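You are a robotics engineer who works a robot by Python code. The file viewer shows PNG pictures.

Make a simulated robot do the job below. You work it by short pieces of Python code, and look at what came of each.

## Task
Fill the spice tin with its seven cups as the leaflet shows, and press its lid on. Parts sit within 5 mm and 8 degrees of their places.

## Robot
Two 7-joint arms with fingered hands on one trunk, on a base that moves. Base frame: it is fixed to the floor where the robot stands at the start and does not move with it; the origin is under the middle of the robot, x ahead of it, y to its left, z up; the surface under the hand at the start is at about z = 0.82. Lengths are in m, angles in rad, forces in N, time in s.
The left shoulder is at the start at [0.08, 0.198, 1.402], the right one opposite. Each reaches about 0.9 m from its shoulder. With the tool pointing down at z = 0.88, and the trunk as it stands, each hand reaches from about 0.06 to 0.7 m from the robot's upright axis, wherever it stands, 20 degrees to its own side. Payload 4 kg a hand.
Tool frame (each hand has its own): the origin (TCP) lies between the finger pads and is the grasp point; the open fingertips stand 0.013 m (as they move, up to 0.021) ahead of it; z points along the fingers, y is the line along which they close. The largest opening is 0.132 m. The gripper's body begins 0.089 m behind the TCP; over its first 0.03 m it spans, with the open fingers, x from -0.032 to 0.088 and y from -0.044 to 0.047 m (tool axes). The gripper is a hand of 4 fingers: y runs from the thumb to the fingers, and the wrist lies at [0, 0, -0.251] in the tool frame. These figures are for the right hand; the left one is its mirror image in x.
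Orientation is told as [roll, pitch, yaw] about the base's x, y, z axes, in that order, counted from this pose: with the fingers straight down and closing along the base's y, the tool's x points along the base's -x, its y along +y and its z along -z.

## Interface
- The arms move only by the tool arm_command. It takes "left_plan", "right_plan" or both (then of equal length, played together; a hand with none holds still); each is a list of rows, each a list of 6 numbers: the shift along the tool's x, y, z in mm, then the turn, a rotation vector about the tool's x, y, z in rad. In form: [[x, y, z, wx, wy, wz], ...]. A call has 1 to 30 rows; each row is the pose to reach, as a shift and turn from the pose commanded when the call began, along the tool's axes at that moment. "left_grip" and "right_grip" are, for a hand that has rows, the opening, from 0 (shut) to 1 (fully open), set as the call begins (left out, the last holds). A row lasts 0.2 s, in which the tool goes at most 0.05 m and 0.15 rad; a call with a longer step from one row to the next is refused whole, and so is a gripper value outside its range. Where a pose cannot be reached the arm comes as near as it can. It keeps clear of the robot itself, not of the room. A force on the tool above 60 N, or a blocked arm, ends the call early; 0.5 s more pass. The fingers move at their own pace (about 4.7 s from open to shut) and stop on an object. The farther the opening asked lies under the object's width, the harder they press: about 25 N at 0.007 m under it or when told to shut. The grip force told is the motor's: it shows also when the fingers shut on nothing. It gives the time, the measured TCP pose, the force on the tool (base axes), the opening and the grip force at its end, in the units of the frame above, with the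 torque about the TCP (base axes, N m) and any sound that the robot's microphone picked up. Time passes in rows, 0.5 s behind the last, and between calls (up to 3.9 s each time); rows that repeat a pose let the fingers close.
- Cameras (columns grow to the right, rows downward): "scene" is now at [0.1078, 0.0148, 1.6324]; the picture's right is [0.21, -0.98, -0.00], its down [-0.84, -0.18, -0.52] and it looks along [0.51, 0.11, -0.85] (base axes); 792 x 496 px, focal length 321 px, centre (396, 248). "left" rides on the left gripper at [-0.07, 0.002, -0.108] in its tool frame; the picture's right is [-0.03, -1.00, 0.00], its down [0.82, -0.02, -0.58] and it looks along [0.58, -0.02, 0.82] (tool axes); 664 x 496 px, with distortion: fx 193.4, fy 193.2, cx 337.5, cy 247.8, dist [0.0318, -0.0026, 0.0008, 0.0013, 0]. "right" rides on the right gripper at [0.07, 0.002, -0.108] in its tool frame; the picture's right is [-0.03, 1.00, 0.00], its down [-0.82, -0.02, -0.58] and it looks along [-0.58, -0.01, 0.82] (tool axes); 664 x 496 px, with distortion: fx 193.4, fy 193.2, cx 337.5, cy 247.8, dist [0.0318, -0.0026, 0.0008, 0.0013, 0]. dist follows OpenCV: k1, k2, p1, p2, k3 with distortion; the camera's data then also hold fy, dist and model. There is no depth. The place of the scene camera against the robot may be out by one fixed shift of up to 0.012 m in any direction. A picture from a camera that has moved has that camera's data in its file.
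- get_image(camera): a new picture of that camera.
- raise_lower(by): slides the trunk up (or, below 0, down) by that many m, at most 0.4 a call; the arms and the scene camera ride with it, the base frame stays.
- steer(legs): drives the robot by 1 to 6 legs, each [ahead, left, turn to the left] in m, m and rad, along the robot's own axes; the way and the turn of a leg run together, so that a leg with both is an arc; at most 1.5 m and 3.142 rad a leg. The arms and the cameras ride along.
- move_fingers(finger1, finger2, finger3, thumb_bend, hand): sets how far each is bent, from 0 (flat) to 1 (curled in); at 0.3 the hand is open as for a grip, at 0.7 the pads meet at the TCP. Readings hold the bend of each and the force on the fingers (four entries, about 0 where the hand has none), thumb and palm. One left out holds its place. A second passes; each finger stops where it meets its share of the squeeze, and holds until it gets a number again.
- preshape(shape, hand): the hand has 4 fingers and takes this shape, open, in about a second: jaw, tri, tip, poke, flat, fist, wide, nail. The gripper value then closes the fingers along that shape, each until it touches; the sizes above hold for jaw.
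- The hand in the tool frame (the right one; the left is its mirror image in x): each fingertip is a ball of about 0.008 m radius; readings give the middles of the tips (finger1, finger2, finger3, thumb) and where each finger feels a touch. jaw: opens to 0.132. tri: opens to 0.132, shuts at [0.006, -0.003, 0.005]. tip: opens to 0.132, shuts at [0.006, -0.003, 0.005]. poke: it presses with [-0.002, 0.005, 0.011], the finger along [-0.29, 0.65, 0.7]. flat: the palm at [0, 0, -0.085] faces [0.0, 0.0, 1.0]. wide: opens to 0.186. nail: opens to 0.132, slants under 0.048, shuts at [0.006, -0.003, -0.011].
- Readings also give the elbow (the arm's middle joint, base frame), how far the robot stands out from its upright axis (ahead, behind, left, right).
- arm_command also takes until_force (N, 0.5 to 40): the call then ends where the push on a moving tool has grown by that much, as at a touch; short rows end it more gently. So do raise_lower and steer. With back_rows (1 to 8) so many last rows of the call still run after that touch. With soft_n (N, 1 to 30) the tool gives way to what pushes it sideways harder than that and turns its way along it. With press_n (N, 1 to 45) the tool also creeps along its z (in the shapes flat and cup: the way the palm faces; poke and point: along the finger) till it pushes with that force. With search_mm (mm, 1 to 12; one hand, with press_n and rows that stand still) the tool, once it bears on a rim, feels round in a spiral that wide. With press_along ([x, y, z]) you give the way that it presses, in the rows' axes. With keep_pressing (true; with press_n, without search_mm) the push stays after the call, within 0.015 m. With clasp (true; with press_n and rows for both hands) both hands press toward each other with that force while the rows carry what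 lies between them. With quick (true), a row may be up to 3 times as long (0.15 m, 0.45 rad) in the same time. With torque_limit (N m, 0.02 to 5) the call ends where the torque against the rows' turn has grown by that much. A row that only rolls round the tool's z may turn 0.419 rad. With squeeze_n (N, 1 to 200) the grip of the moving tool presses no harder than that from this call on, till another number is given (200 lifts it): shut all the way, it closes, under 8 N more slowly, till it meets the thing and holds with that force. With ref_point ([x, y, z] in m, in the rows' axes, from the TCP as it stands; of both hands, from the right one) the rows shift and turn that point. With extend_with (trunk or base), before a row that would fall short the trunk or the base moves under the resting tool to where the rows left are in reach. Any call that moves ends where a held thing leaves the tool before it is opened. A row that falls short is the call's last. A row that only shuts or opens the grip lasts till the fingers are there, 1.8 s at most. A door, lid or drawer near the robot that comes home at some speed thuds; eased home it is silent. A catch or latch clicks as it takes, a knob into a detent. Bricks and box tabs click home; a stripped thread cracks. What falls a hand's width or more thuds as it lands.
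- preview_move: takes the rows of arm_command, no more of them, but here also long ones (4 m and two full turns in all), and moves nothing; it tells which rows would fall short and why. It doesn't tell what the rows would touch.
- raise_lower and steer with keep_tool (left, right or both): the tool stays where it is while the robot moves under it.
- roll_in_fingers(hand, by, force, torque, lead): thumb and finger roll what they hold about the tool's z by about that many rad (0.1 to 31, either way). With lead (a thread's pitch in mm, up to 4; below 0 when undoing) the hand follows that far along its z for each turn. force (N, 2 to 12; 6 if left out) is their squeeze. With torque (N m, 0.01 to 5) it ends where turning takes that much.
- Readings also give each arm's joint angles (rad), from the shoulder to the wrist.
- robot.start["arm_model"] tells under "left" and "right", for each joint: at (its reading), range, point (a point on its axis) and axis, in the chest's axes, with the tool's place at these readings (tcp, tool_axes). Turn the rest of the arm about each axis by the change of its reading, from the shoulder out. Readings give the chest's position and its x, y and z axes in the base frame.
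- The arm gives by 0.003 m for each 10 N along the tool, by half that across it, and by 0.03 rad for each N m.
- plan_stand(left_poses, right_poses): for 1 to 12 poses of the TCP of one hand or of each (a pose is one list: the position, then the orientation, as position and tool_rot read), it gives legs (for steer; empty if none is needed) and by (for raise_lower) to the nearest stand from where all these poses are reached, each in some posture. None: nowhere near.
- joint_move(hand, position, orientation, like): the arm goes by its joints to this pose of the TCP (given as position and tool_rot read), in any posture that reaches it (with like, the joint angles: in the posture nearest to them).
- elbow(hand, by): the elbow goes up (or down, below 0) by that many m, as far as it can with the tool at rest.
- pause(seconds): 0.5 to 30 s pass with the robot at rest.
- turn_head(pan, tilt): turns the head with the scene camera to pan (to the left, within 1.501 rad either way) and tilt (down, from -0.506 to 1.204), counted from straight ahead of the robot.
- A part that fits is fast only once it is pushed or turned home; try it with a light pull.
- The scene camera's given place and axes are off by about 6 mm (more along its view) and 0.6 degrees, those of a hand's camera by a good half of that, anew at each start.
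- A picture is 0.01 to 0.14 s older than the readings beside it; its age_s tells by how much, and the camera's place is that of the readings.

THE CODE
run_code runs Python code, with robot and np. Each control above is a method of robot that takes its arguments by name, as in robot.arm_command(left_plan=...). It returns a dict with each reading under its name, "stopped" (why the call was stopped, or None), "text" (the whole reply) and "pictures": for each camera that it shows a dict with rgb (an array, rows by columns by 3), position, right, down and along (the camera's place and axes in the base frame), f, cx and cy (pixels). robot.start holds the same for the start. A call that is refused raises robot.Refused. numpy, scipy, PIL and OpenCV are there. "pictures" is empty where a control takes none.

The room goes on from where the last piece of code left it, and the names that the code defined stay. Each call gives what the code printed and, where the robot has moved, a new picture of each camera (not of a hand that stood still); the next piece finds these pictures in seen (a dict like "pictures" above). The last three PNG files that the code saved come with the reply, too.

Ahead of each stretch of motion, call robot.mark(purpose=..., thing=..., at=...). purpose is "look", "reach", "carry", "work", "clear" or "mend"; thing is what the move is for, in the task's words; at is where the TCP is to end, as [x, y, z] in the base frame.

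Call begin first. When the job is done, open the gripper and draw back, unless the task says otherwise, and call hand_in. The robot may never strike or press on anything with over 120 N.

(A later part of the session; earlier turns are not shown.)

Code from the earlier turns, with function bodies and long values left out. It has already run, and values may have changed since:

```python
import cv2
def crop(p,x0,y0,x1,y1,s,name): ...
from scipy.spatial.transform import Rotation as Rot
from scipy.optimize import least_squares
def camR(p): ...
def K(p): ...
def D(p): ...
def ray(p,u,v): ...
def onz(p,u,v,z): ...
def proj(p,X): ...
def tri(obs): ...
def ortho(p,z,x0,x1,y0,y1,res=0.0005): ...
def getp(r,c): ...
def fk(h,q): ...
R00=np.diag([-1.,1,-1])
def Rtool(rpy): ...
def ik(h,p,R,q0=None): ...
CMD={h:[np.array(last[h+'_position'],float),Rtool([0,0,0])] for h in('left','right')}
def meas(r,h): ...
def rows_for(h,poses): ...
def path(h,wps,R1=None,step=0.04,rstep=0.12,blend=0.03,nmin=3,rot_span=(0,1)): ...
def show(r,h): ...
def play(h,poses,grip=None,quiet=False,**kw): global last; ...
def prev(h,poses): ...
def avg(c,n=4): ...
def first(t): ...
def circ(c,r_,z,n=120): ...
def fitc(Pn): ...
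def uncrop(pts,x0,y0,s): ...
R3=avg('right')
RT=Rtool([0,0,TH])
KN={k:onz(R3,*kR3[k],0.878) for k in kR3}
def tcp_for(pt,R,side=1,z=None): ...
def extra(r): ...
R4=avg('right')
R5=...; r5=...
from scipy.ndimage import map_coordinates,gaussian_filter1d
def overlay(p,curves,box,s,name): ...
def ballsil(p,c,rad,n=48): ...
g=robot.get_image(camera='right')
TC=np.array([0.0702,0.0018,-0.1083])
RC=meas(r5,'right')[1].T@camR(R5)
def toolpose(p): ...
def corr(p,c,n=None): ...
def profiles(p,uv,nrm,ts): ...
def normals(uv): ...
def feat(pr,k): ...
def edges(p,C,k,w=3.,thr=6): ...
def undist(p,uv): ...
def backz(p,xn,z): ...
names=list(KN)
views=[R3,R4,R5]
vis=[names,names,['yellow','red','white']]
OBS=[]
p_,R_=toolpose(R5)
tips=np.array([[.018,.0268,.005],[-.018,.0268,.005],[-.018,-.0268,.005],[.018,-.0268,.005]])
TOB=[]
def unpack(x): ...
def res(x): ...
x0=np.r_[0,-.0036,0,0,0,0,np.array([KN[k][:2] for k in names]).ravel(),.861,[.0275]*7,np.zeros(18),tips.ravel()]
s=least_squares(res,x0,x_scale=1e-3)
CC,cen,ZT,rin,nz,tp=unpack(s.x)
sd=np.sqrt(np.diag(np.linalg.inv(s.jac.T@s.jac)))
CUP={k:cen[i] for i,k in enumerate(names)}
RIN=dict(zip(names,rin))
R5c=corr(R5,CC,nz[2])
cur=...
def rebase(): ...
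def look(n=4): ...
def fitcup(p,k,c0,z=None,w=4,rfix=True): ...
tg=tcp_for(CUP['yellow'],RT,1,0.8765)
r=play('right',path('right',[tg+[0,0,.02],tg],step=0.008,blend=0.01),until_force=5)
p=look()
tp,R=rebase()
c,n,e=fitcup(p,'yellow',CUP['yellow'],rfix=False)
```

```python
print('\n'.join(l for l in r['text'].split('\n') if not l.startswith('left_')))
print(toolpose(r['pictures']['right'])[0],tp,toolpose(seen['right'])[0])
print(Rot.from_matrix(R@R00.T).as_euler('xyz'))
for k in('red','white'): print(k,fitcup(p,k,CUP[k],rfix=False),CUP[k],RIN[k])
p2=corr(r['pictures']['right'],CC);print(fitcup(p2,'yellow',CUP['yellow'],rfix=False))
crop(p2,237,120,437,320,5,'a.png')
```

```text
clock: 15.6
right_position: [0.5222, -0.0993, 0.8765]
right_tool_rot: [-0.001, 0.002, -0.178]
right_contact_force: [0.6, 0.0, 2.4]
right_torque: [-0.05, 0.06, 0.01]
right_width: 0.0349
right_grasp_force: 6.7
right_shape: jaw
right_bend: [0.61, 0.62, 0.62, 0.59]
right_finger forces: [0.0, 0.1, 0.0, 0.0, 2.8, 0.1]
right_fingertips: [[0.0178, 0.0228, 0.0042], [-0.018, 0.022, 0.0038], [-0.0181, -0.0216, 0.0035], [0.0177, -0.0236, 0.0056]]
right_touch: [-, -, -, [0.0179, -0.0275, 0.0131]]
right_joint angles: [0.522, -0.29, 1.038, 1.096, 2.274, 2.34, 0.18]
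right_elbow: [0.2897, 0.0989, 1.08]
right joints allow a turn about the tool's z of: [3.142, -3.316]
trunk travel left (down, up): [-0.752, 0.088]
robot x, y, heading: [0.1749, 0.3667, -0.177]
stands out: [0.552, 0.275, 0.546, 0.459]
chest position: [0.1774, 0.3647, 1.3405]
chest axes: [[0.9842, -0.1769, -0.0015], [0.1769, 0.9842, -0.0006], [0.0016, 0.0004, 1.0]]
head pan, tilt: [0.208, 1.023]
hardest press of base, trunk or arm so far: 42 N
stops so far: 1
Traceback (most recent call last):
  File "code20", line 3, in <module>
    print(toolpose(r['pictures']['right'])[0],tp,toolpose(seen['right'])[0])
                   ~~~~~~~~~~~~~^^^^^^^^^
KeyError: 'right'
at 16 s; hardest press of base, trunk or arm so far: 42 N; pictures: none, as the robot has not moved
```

```python
print(tp,toolpose(seen['right'])[0],Rot.from_matrix(R@R00.T).as_euler('xyz'))
for k in('red','white'): print(k,fitcup(p,k,CUP[k],rfix=False),CUP[k],RIN[k])
CMD['right'][0]=tg.copy()
RT=Rtool([0,0.001,-0.179]);CMD['right'][1]=RT
def at_cmd(p):
    # picture placed at the commanded position (readings of position are noisy), measured orientation
    tp,R=toolpose(p);q=corr(p,CC,np.r_[CMD['right'][0]-tp,0,0,0]);q['tcp']=CMD['right'][0].copy();q['R']=R;q['read']=tp;q['raw']=p;return q
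def look(n=4): return at_cmd(avg('right',n))
g=tg+RT@[0.0003,-0.0015,-0.001]
r=play('right',[(g,RT)]*4,grip=0,squeeze_n=10)
print(r['right_touch'],r['right_bend'])
p=look();c,n,e=fitcup(p,'yellow',CUP['yellow'],rfix=False);print(c,n,e,'in tool',p['R'].T@(np.r_[c[:2],ZT]-p['tcp']),p['read']-p['tcp'])
overlay(p,[circ(c,.007,ZT+.0155,24),circ(c,.029,ZT,60)],(237,120,437,320),5,'a.png');R7=p
```

```text
[ 0.5234 -0.1     0.8783] [ 0.5234 -0.1     0.8783] [-0.0003  0.0003 -0.1769]
red (array([ 0.6053, -0.1052,  0.0275]), 82, np.float64(0.16)) [ 0.6036 -0.1051] 0.027037805926941293
white (array([ 0.4964, -0.1885,  0.0284]), 56, np.float64(0.23)) [ 0.4953 -0.1884] 0.02795355238801583
stopped stopped in row 1 (right hand): the held thing left the tool; the commanded pose is now the measured one t 16.2
  position [0.5213, -0.0995, 0.8757]
  tool_rot [-0.001, 0.002, -0.178]
  contact_force [1.1, 0.9, 0.1]
  torque [0.04, 0.0, 0.01]
  width 0.0203
  grasp_force 9.6
  finger forces [4.5, 0.0, 0.0, 0.0, 4.2, 0.0]
  fingertips [[0.0178, 0.0109, 0.0015], [-0.0187, 0.0063, -0.0002], [-0.0187, -0.0068, 0.0002], [0.0181, -0.0137, 0.0032]]
  joint angles [0.527, -0.293, 1.04, 1.098, 2.274, 2.339, 0.176]
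  meas-cmd mm [-0.   3.3 -1.8]
[[0.0188, 0.006, 0.002], None, None, [0.0179, -0.0082, 0.0029]] [0.7, 0.72, 0.72, 0.64]
[ 0.5042 -0.1009  0.0278] 68 0.1 in tool [ 0.0172 -0.0011  0.016 ] [ 0.0009  0.0023 -0.001 ]
at 16 s; hardest press of base, trunk or arm so far: 42 N; pictures: scene, right, a.png
```

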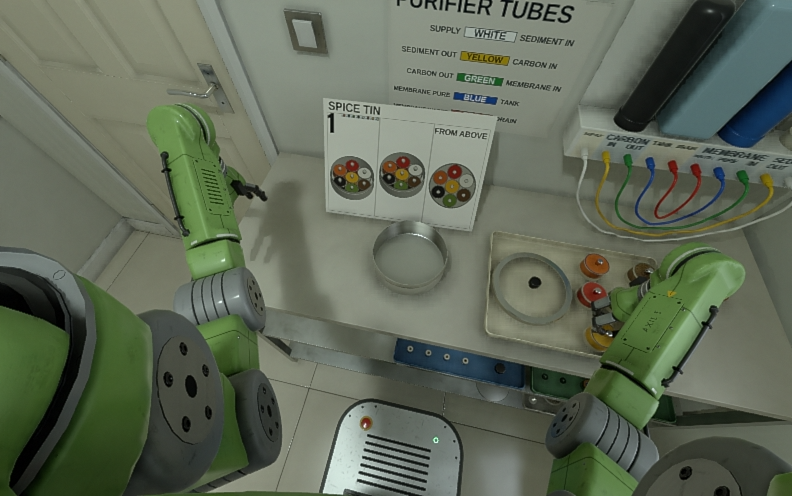

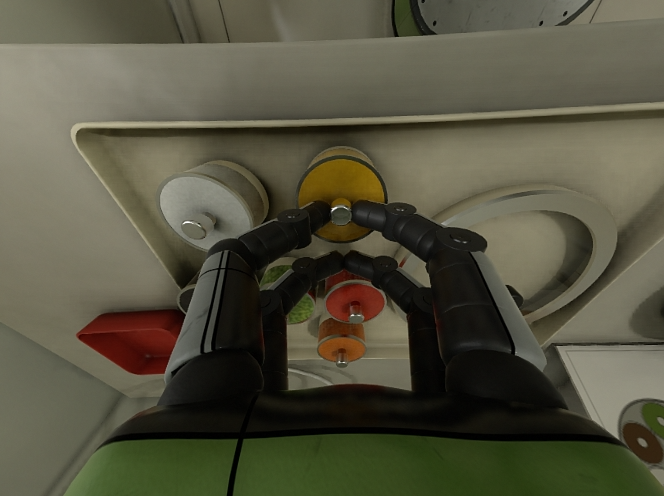

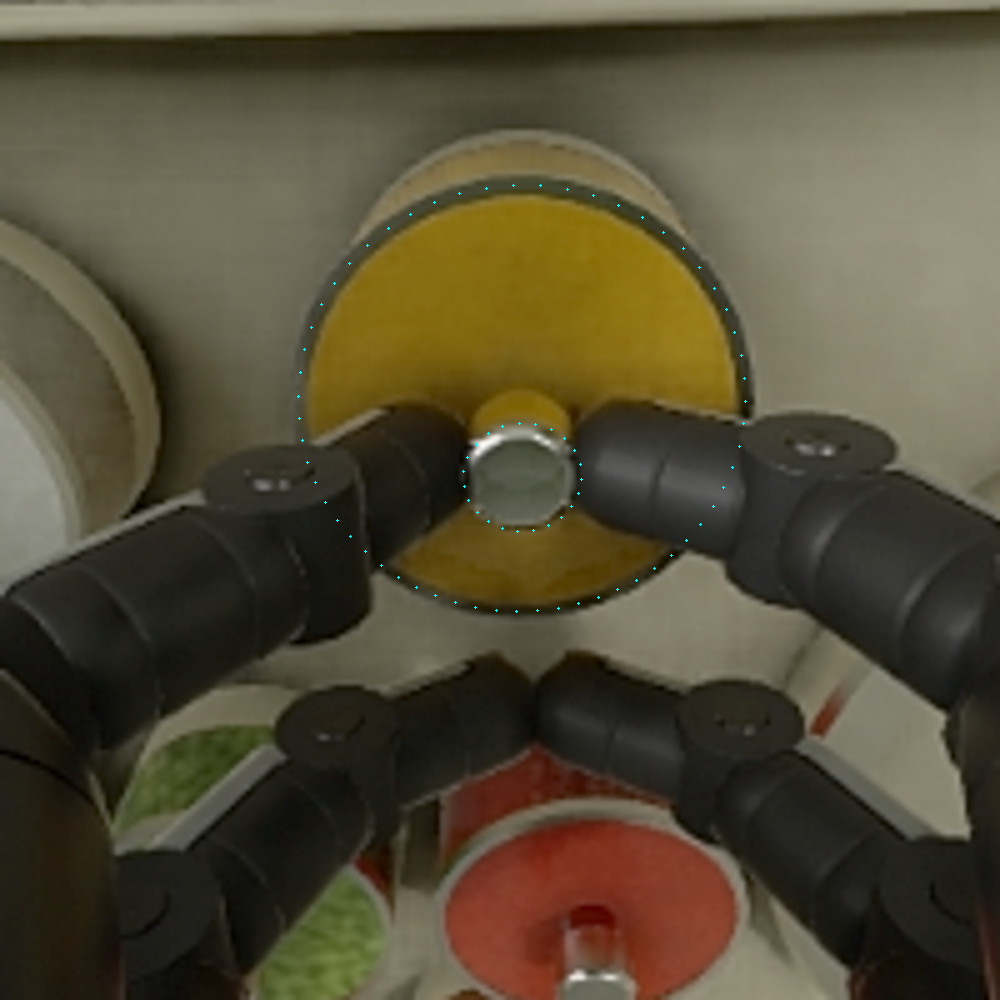

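```python
CMD['right'][0]=np.array([0.5215,-0.1003,0.8758])
TIN=np.array([0.699,0.336])
p0=CMD['right'][0];tg=tcp_for(TIN,RT,1,0.945)
ps=path('right',[[p0[0],p0[1],0.965],[tg[0],tg[1],0.965],tg],step=0.035,blend=[0.035,0.04])
t=prev('right',ps);print(len(ps),t)
assert t.startswith('every')
robot.mark(purpose='carry',thing='yellow cup',at=[float(tg[0]),float(tg[1]),0.876])
r=play('right',ps);extra(r);print(r.get('right_touch'))
R8=look(6);S8=avg('scene');print(R8['read']-R8['tcp'])
overlay(R8,[circ(TIN,.0945,.882,90),circ(TIN,.093,.823,90)],(170,60,510,340),4,'a.png')
```

```text
19 every row is in reach
right fingertips at the last pose, as now bent (base frame): [[0.7, 0.347, 0.944], [0.735, 0.337, 0.946], [0.733, 0.323, 0.946], [0.696, 0.323, 0.943]]
stopped stopped in row 4 (right hand): the held thing left the tool; the commanded pose is now the measured one t 17.4
  position [0.5249, -0.0917, 0.9443]
  tool_rot [-0.001, 0.0, -0.177]
  contact_force [0.7, -0.1, -0.3]
  torque [0.02, 0.02, 0.0]
  width 0.0021
  grasp_force 0.0
  finger forces [0.0, 0.0, 0.0, 0.0, 0.0, 0.0]
  fingertips [[0.0179, 0.0065, 0.0043], [-0.0182, 0.0074, 0.0049], [-0.0182, -0.008, 0.0052], [0.0183, -0.0088, 0.0044]]
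  joint angles [0.503, -0.358, 1.283, 1.042, 2.091, 2.583, 0.019]
  meas-cmd mm [-191.8 -424.5   -0.7]
['clock: 17.4', "right joints allow a turn about the tool's z of: [3.142, -3.142]", 'trunk travel left (down, up): [-0.75, 0.09]', 'robot x, y, heading: [0.1749, 0.3667, -0.177]', 'stands out: [0.552, 0.275, 0.546, 0.44]', 'chest position: [0.1777, 0.3645, 1.3404]', 'chest axes: [[0.9842, -0.1769, -0.0018], [0.1769, 0.9842, -0.0006], [0.0018, 0.0003, 1.0]]', 'head pan, tilt: [0.208, 1.023]', 'hardest press of base, trunk or arm so far: 42 N', 'stops so far: 1', 'stopped in row 4 (right hand): the held thing left the tool; the commanded pose is now the measured one']
None
[-0.1914 -0.4243 -0.0024]
at 17 s; hardest press of base, trunk or arm so far: 42 N; pictures: scene, right, a.png
```

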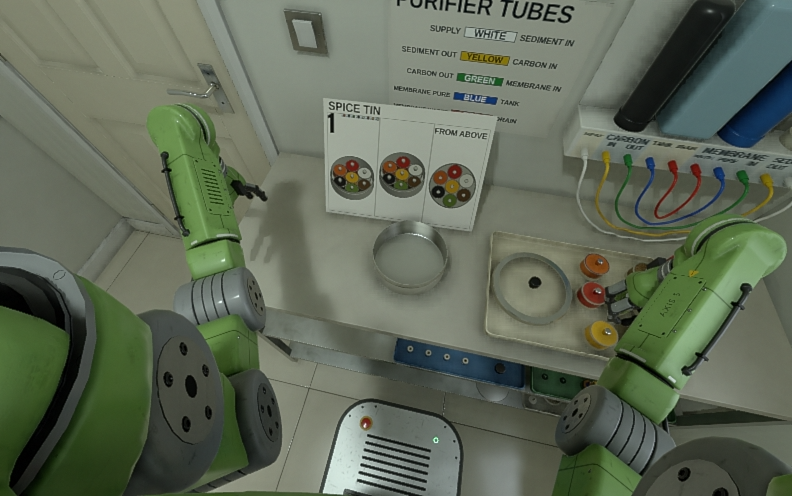

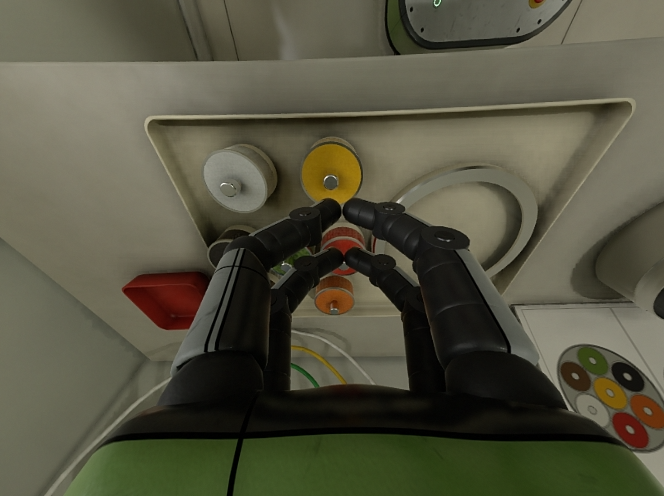

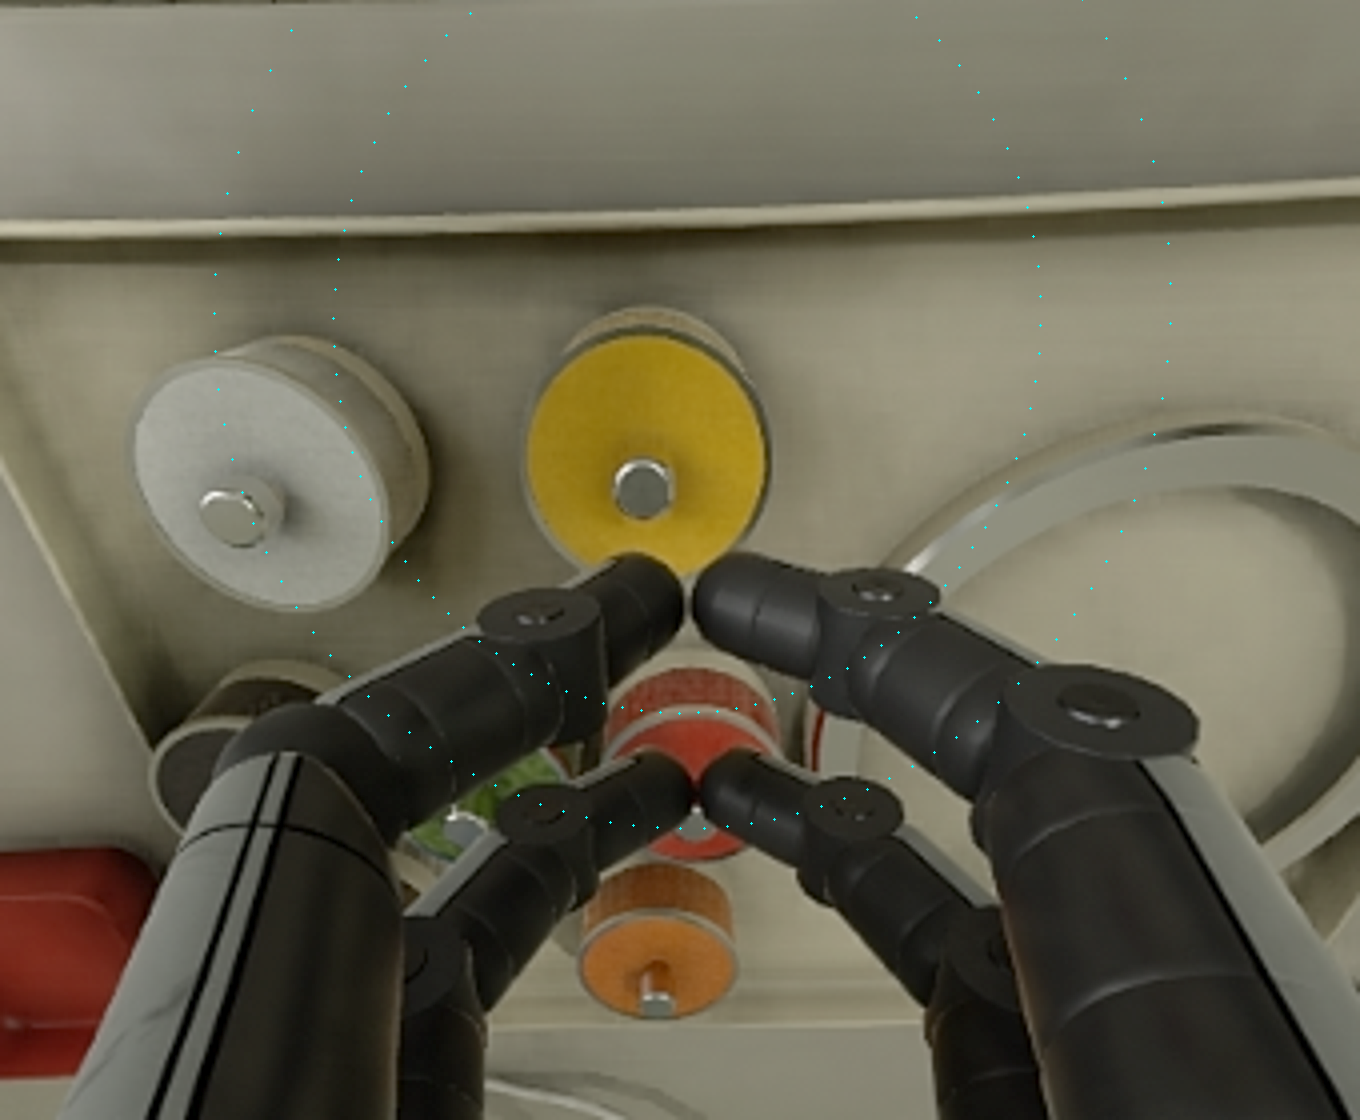

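```python
CMD['right'][0]=(np.array(r['right_position'])+R8['read'])/2
R8=at_cmd(R8['raw'])
for k in('yellow','white','orange'): print(k,fitcup(R8,k,CUP[k],rfix=False),CUP[k],RIN[k])
print(r['text'][-600:])
overlay(R7,[],(285,175,405,285),10,'a.png')
overlay(R7,[],(150,160,280,260),10,'b.png')
overlay(S8,[],(570,260,670,360),10,'c.png')
```

```text
yellow (array([ 0.5063, -0.0979,  0.0273]), 79, np.float64(0.08)) [ 0.5042 -0.0981] 0.027321933127725094
white (array([ 0.4945, -0.1872,  0.0282]), 63, np.float64(0.22)) [ 0.4953 -0.1884] 0.02795355238801583
orange (array([ 0.6813, -0.1327,  0.0269]), 81, np.float64(0.18)) [ 0.6828 -0.133 ] 0.026831580942041404
 1.283, 1.042, 2.091, 2.583, 0.019]
right_elbow: [0.2938, 0.0958, 1.1116]
right joints allow a turn about the tool's z of: [3.142, -3.142]
trunk travel left (down, up): [-0.75, 0.09]
robot x, y, heading: [0.1749, 0.3667, -0.177]
stands out: [0.552, 0.275, 0.546, 0.44]
chest position: [0.1777, 0.3645, 1.3404]
chest axes: [[0.9842, -0.1769, -0.0018], [0.1769, 0.9842, -0.0006], [0.0018, 0.0003, 1.0]]
head pan, tilt: [0.208, 1.023]
hardest press of base, trunk or arm so far: 42 N
stops so far: 1
stopped in row 4 (right hand): the held thing left the tool; the commanded pose is now the measured one
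at 17 s; hardest press of base, trunk or arm so far: 42 N; pictures: a.png, b.png, c.png
```

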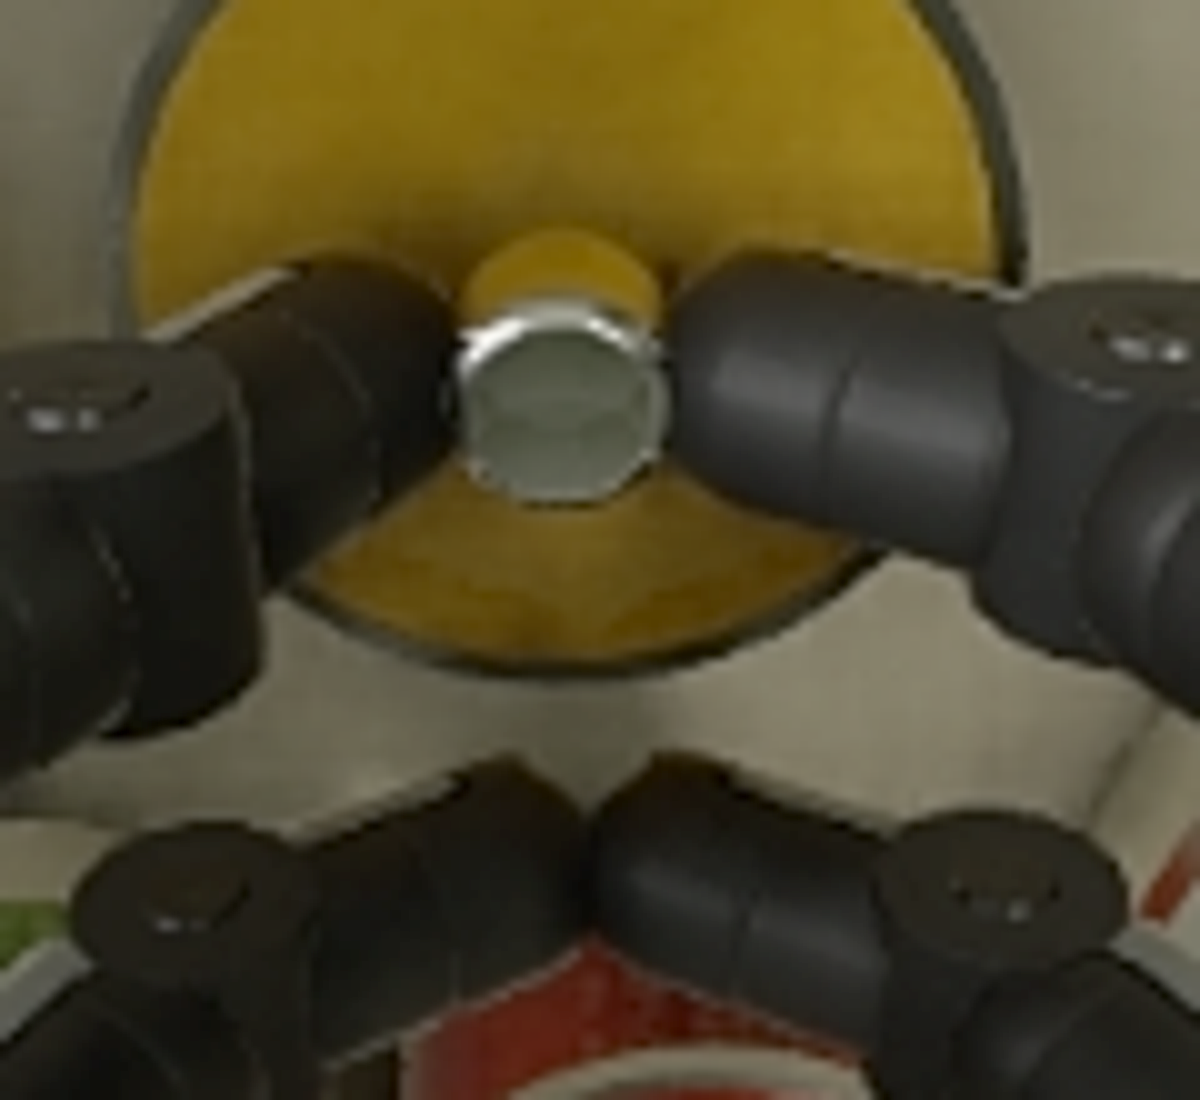

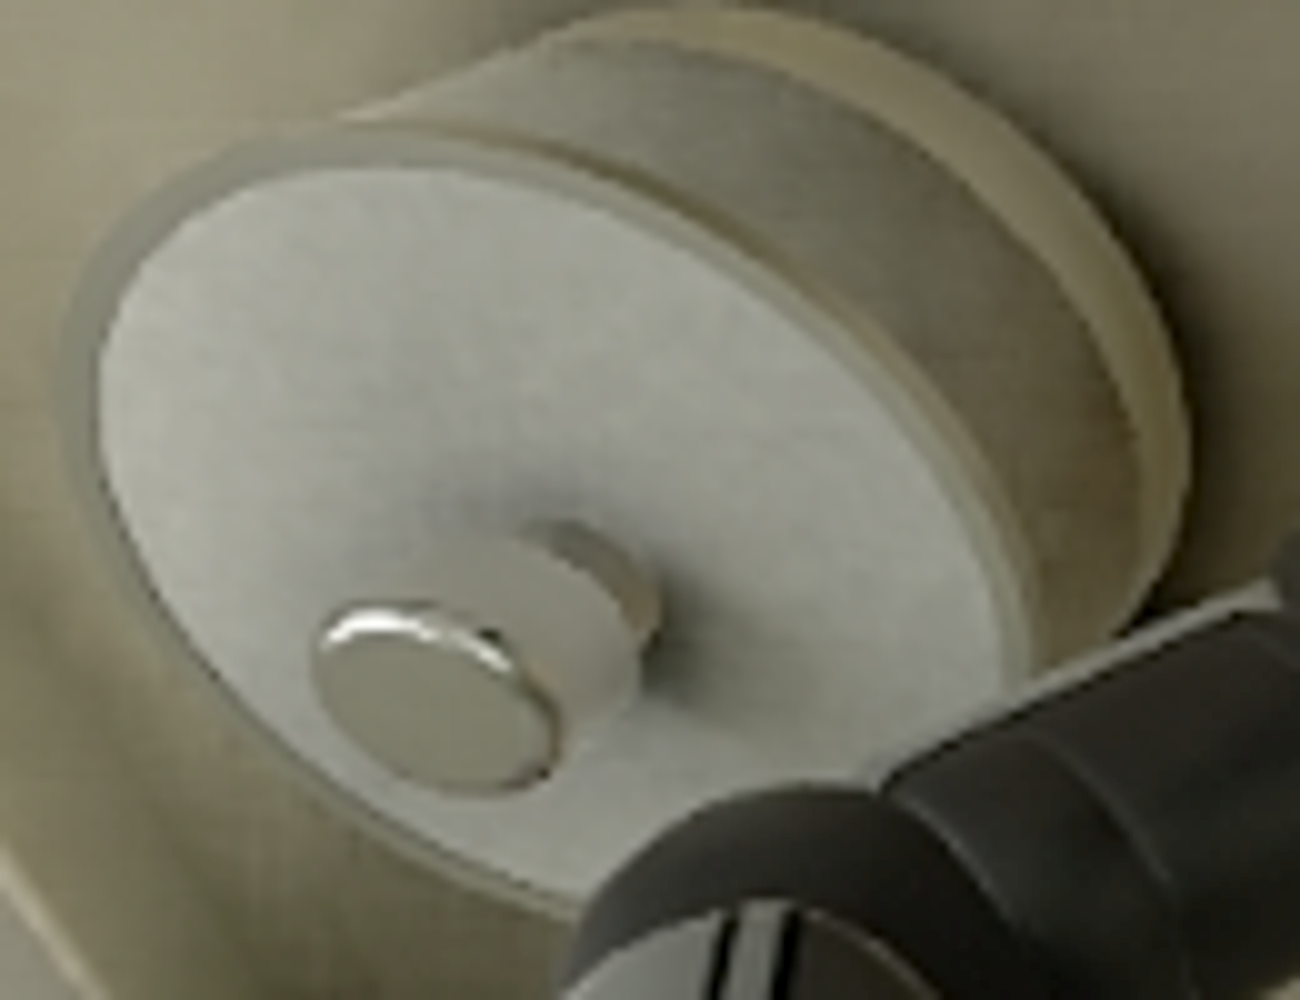

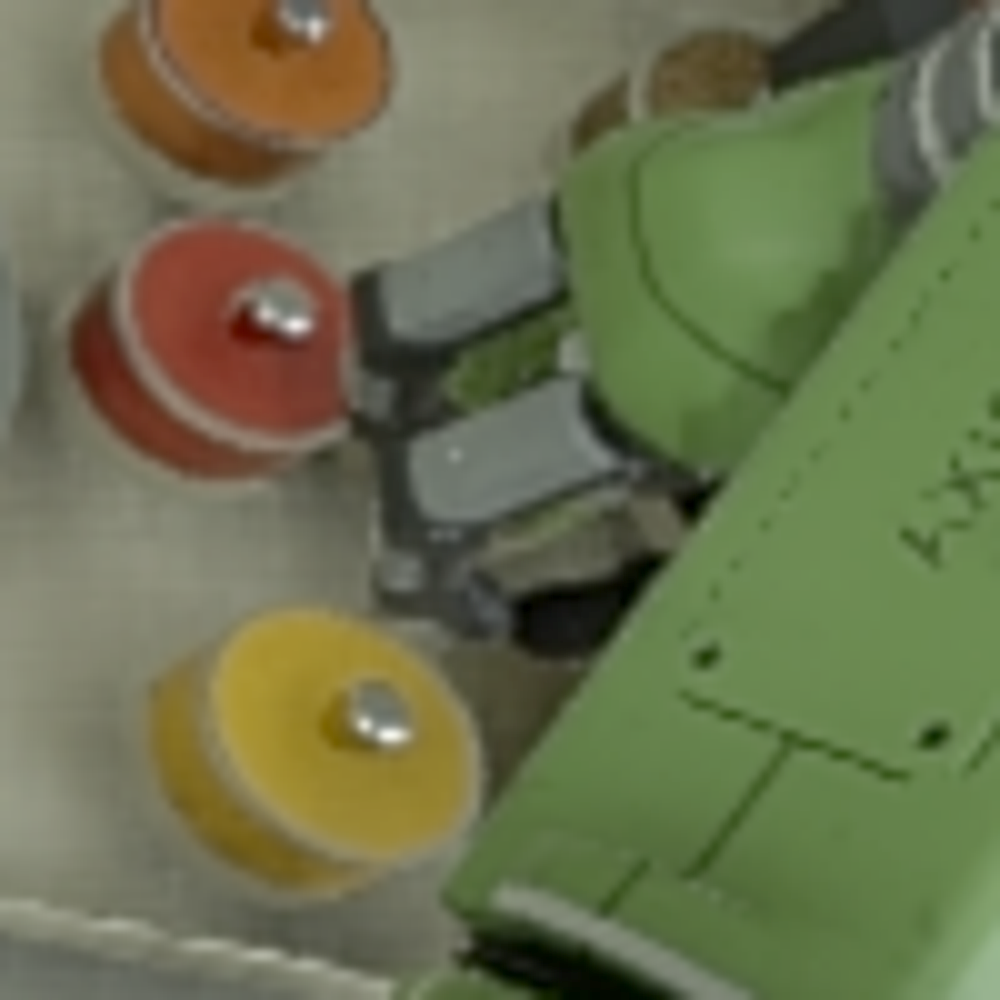

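```python
CUP['yellow']=np.array([0.5071,-0.0988])
robot.mark(purpose='mend',thing='yellow cup',at=[0.52,-0.10,0.877])
r=robot.preshape(shape='tri',hand='right');show(r,'right');print(r['right_bend'])
```

```text
stopped None t 18.3
  position [0.5248, -0.0908, 0.9425]
  tool_rot [0.0, 0.002, -0.177]
  contact_force [0.4, 0.1, -0.4]
  torque [0.01, -0.03, 0.01]
  width 0.1241
  grasp_force 0.0
  finger forces [0.0, 0.1, 0.0, 0.0, 0.0, 0.0]
  fingertips [[0.0183, 0.0708, 0.0061], [-0.0184, 0.0691, 0.0068], [-0.0182, -0.0702, 0.0066], [0.0184, -0.0709, 0.006]]
  joint angles [0.503, -0.356, 1.283, 1.038, 2.091, 2.583, 0.017]
[0.32, 0.32, 0.32, 0.32]
at 18 s; hardest press of base, trunk or arm so far: 42 N; pictures: scene, right
```

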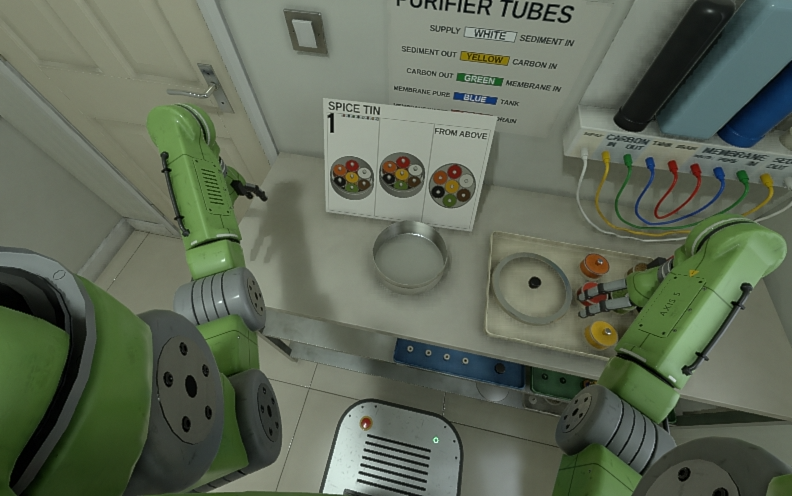

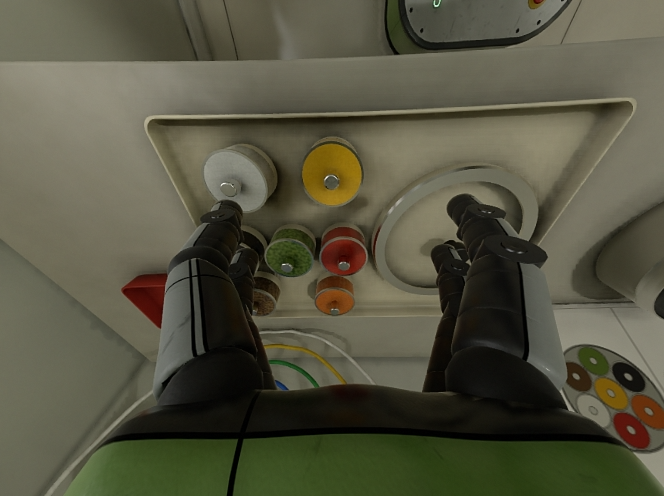

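```python
R9=look(4)
def cupfix(p,ks):
    d=[]
    for k in ks:
        c,n,e=fitcup(p,k,CUP[k],rfix=False);print('  ',k,((c[:2]-CUP[k])*1000).round(1),round((c[2]-RIN[k])*1000,2),n,e);d.append(c[:2]-CUP[k])
    return np.array(d)
cupfix(R9,['yellow','white','green','red','orange'])
tg=tcp_for(CUP['yellow'],RT,1,0.897)
r=play('right',path('right',[tg],nmin=16),grip=0.2)
R10=look(4);print(R10['read']-R10['tcp']);cupfix(R10,['yellow','white','red'])
overlay(R10,[],(237,120,437,320),5,'a.png')
```

```text
yellow [-0.9  1.6] 0.04 91 0.07
   white [-0.7  0.6] -0.62 72 0.15
   green [-1.1  0.7] 0.04 89 0.29
   red [-0.9  1. ] 0.06 91 0.14
   orange [-1.2  1.1] 0.12 83 0.2
stopped None t 23.8
  position [0.525, -0.1008, 0.8969]
  tool_rot [0.0, 0.002, -0.177]
  contact_force [-0.1, 0.3, 0.2]
  torque [0.02, -0.01, -0.03]
  width 0.0256
  grasp_force 0.0
  finger forces [0.0, 0.0, 0.0, 0.1, 0.1, 0.0]
  fingertips [[0.0178, 0.0209, 0.0051], [-0.0181, 0.0215, 0.005], [-0.0187, -0.0207, 0.0046], [0.018, -0.0225, 0.006]]
  joint angles [0.522, -0.286, 1.086, 1.091, 2.217, 2.421, 0.124]
  meas-cmd mm [ 0.2  1.2 -0.1]
[0.001  0.0004 0.0007]
   yellow [-0.8  0.7] 0.1 72 0.08
   white [-0.5 -0.3] -0.67 85 0.14
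   red [-0.7  0.3] 0.15 85 0.17
at 24 s; hardest press of base, trunk or arm so far: 42 N; pictures: scene, right, a.png
```

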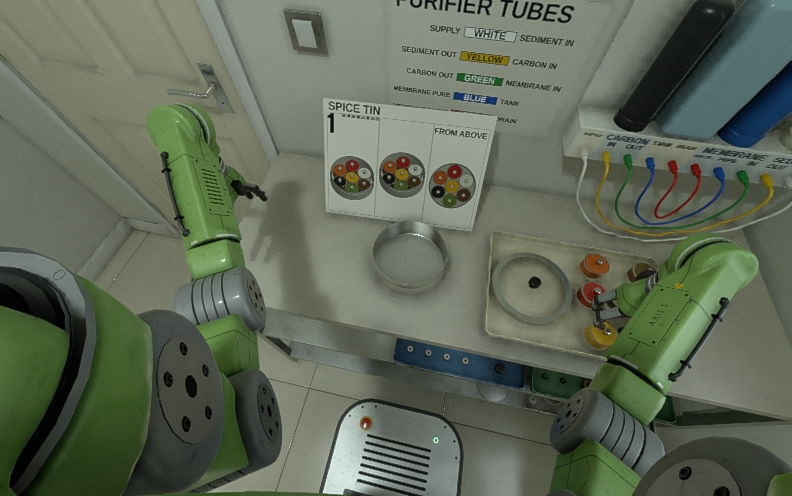

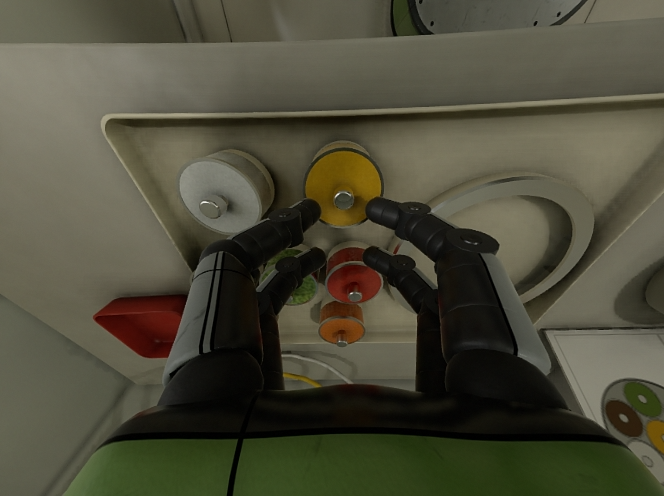

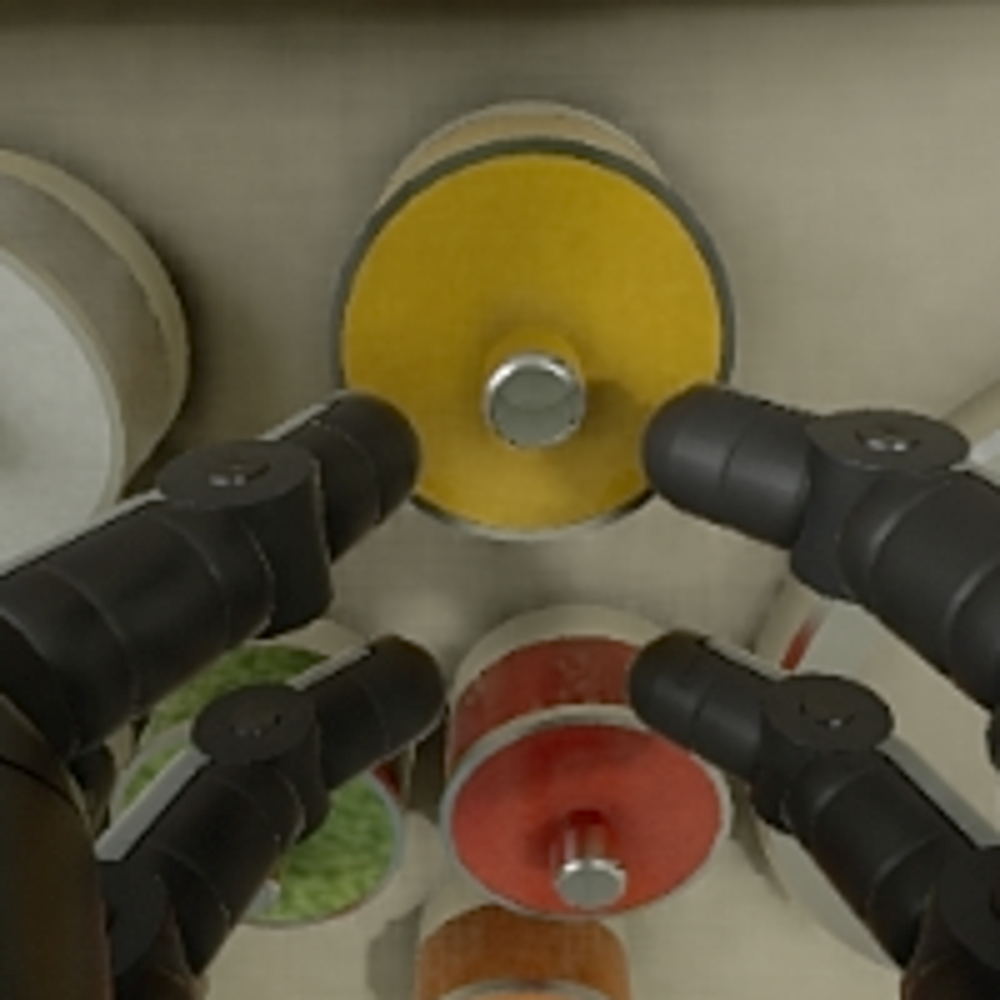

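```python
RIN['white']=0.0273
c,_,_=fitcup(R10,'yellow',CUP['yellow'])
g=tcp_for(c,RT,1,0.879)
r=play('right',path('right',[g],step=0.01),quiet=True);print(r['stopped'],r['right_finger forces'],r.get('right_touch'))
r=play('right',[(g,RT)]*5,grip=0,squeeze_n=8)
print(r.get('right_touch'),r['right_bend'])
def cup_in_tool(p,k,side=1,z0=0.0165):
    # fit the coloured disc (known radius, level in the tool frame)
    R=p['R'];x=np.array([0.018*side,0,z0]);a=np.linspace(0,2*np.pi,90,endpoint=False)
    for it in range(4):
        C=p['tcp']+(x+RIN[k]*np.c_[np.cos(a),np.sin(a),0*a])@R.T
        e,ok=edges(p,C,k,5 if it==0 else 1.5);d=undist(p,e[ok])@camR(p).T@R;o=R.T@(p['position']-p['tcp'])
        s=least_squares(lambda x:np.linalg.norm((o+d*((x[2]-o[2])/d[:,2])[:,None]-x)[:,:2],axis=1)-RIN[k],x,loss='cauchy',f_scale=.0002);x=s.x
    good=np.abs(s.fun)<.0005
    return x,int(good.sum()),round(s.fun[good].std()*1000,2)
p=look();print(cup_in_tool(p,'yellow'),'before',cup_in_tool(R7,'yellow'));R11=p
overlay(p,[],(237,120,437,320),5,'a.png')
```

```text
None [0.0, 0.0, 0.1, 0.0, 0.1, 0.1] None
stopped None t 27.1
  position [0.5227, -0.1015, 0.8799]
  tool_rot [0.001, 0.002, -0.177]
  contact_force [1.3, -0.5, -0.4]
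  torque [0.01, -0.01, -0.04]
  width 0.0046
  grasp_force 7.8
  finger forces [7.4, 0.0, 0.1, 0.0, 7.5, 0.0]
  fingertips [[0.0178, 0.0133, 0.0058], [-0.0176, 0.0066, 0.0041], [-0.0184, -0.005, 0.0037], [0.018, -0.0113, 0.0047]]
  joint angles [0.524, -0.276, 1.023, 1.108, 2.262, 2.358, 0.166]
  meas-cmd mm [-1.3 -0.2  0.9]
[[0.0184, 0.0083, 0.006], None, None, [0.018, -0.0063, 0.0059]] [0.67, 0.71, 0.71, 0.68]
(array([0.0176, 0.0013, 0.017 ]), 68, np.float64(0.08)) before (array([ 0.0182, -0.0011,  0.0137]), 68, np.float64(0.1))
at 27 s; hardest press of base, trunk or arm so far: 42 N; pictures: scene, right, a.png
```

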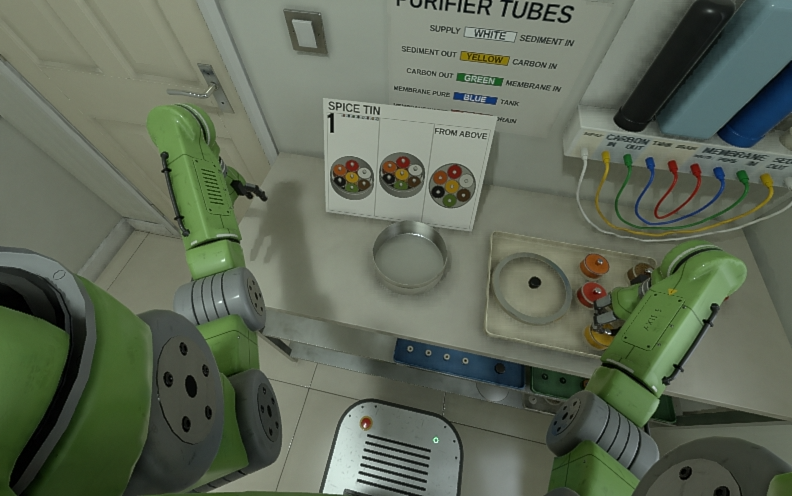

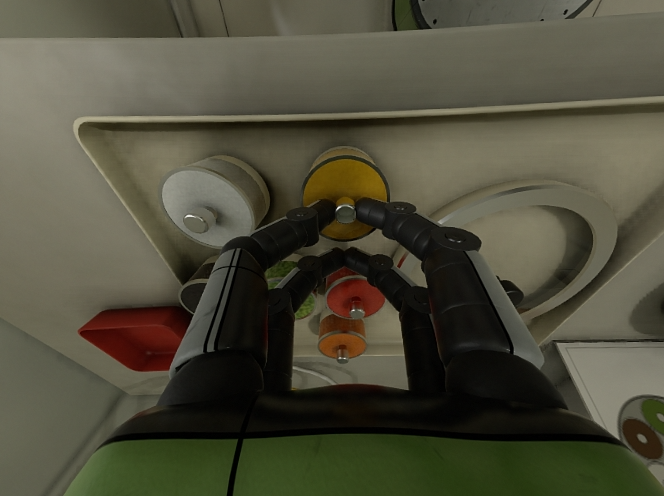

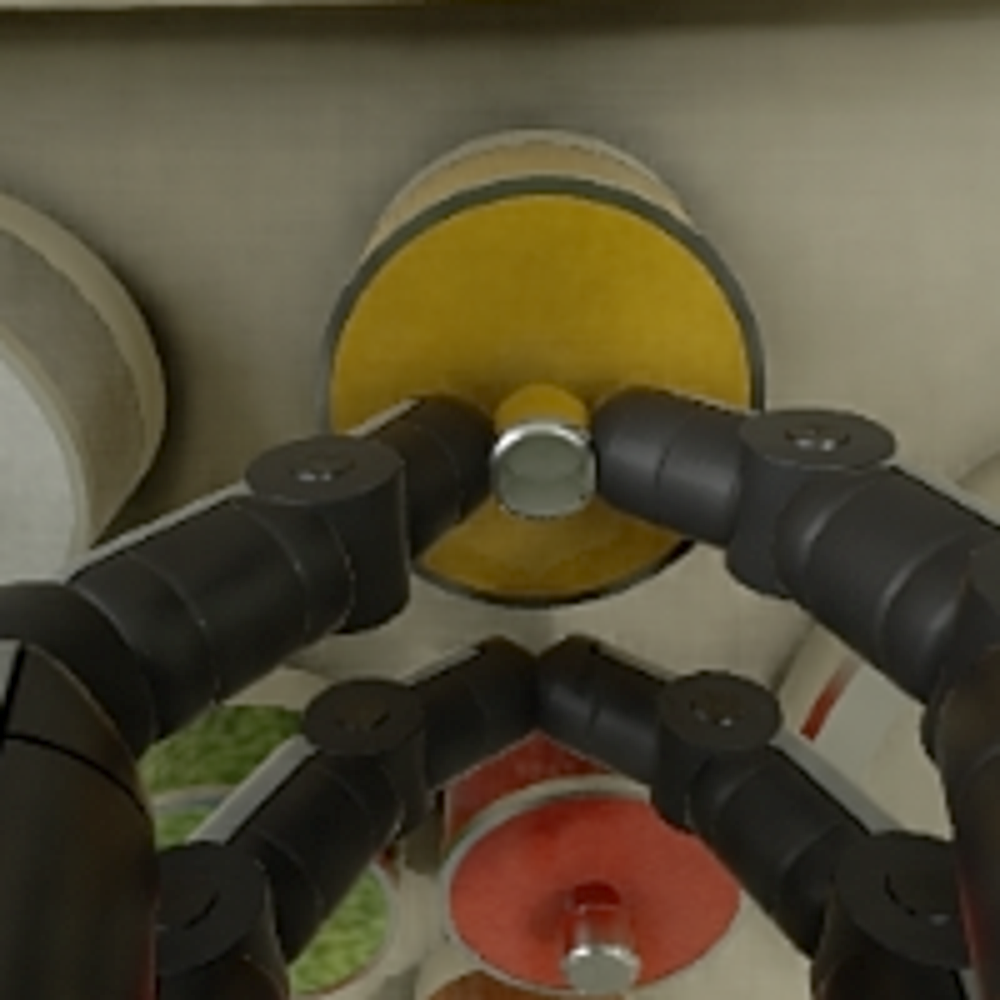

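```python
robot.mark(purpose='carry',thing='yellow cup',at=[0.717,0.333,0.878])
p0=CMD['right'][0].copy()
r=play('right',[(p0+[0,0,d],RT) for d in(0.002,0.006,0.010)]);print(r.get('right_touch'))
p=look();print(cup_in_tool(p,'yellow'));R12=p
overlay(p,[],(237,120,437,320),5,'a.png')
```

```text
stopped None t 28.1
  position [0.5239, -0.1009, 0.8904]
  tool_rot [0.001, 0.002, -0.177]
  contact_force [-1.2, -1.0, -1.3]
  torque [-0.02, 0.01, -0.03]
  width 0.0046
  grasp_force 7.8
  finger forces [7.5, 0.0, 0.1, 0.1, 7.5, 0.0]
  fingertips [[0.0178, 0.0133, 0.0058], [-0.0176, 0.0066, 0.0041], [-0.0184, -0.005, 0.0037], [0.018, -0.0113, 0.0047]]
  joint angles [0.525, -0.284, 1.058, 1.103, 2.236, 2.396, 0.14]
  meas-cmd mm [-0.1  0.4  1.4]
[[0.0187, 0.0089, 0.0065], None, None, [0.0184, -0.0057, 0.0048]]
(array([0.0176, 0.0013, 0.017 ]), 68, np.float64(0.07))
at 28 s; hardest press of base, trunk or arm so far: 42 N; pictures: scene, right, a.png
```

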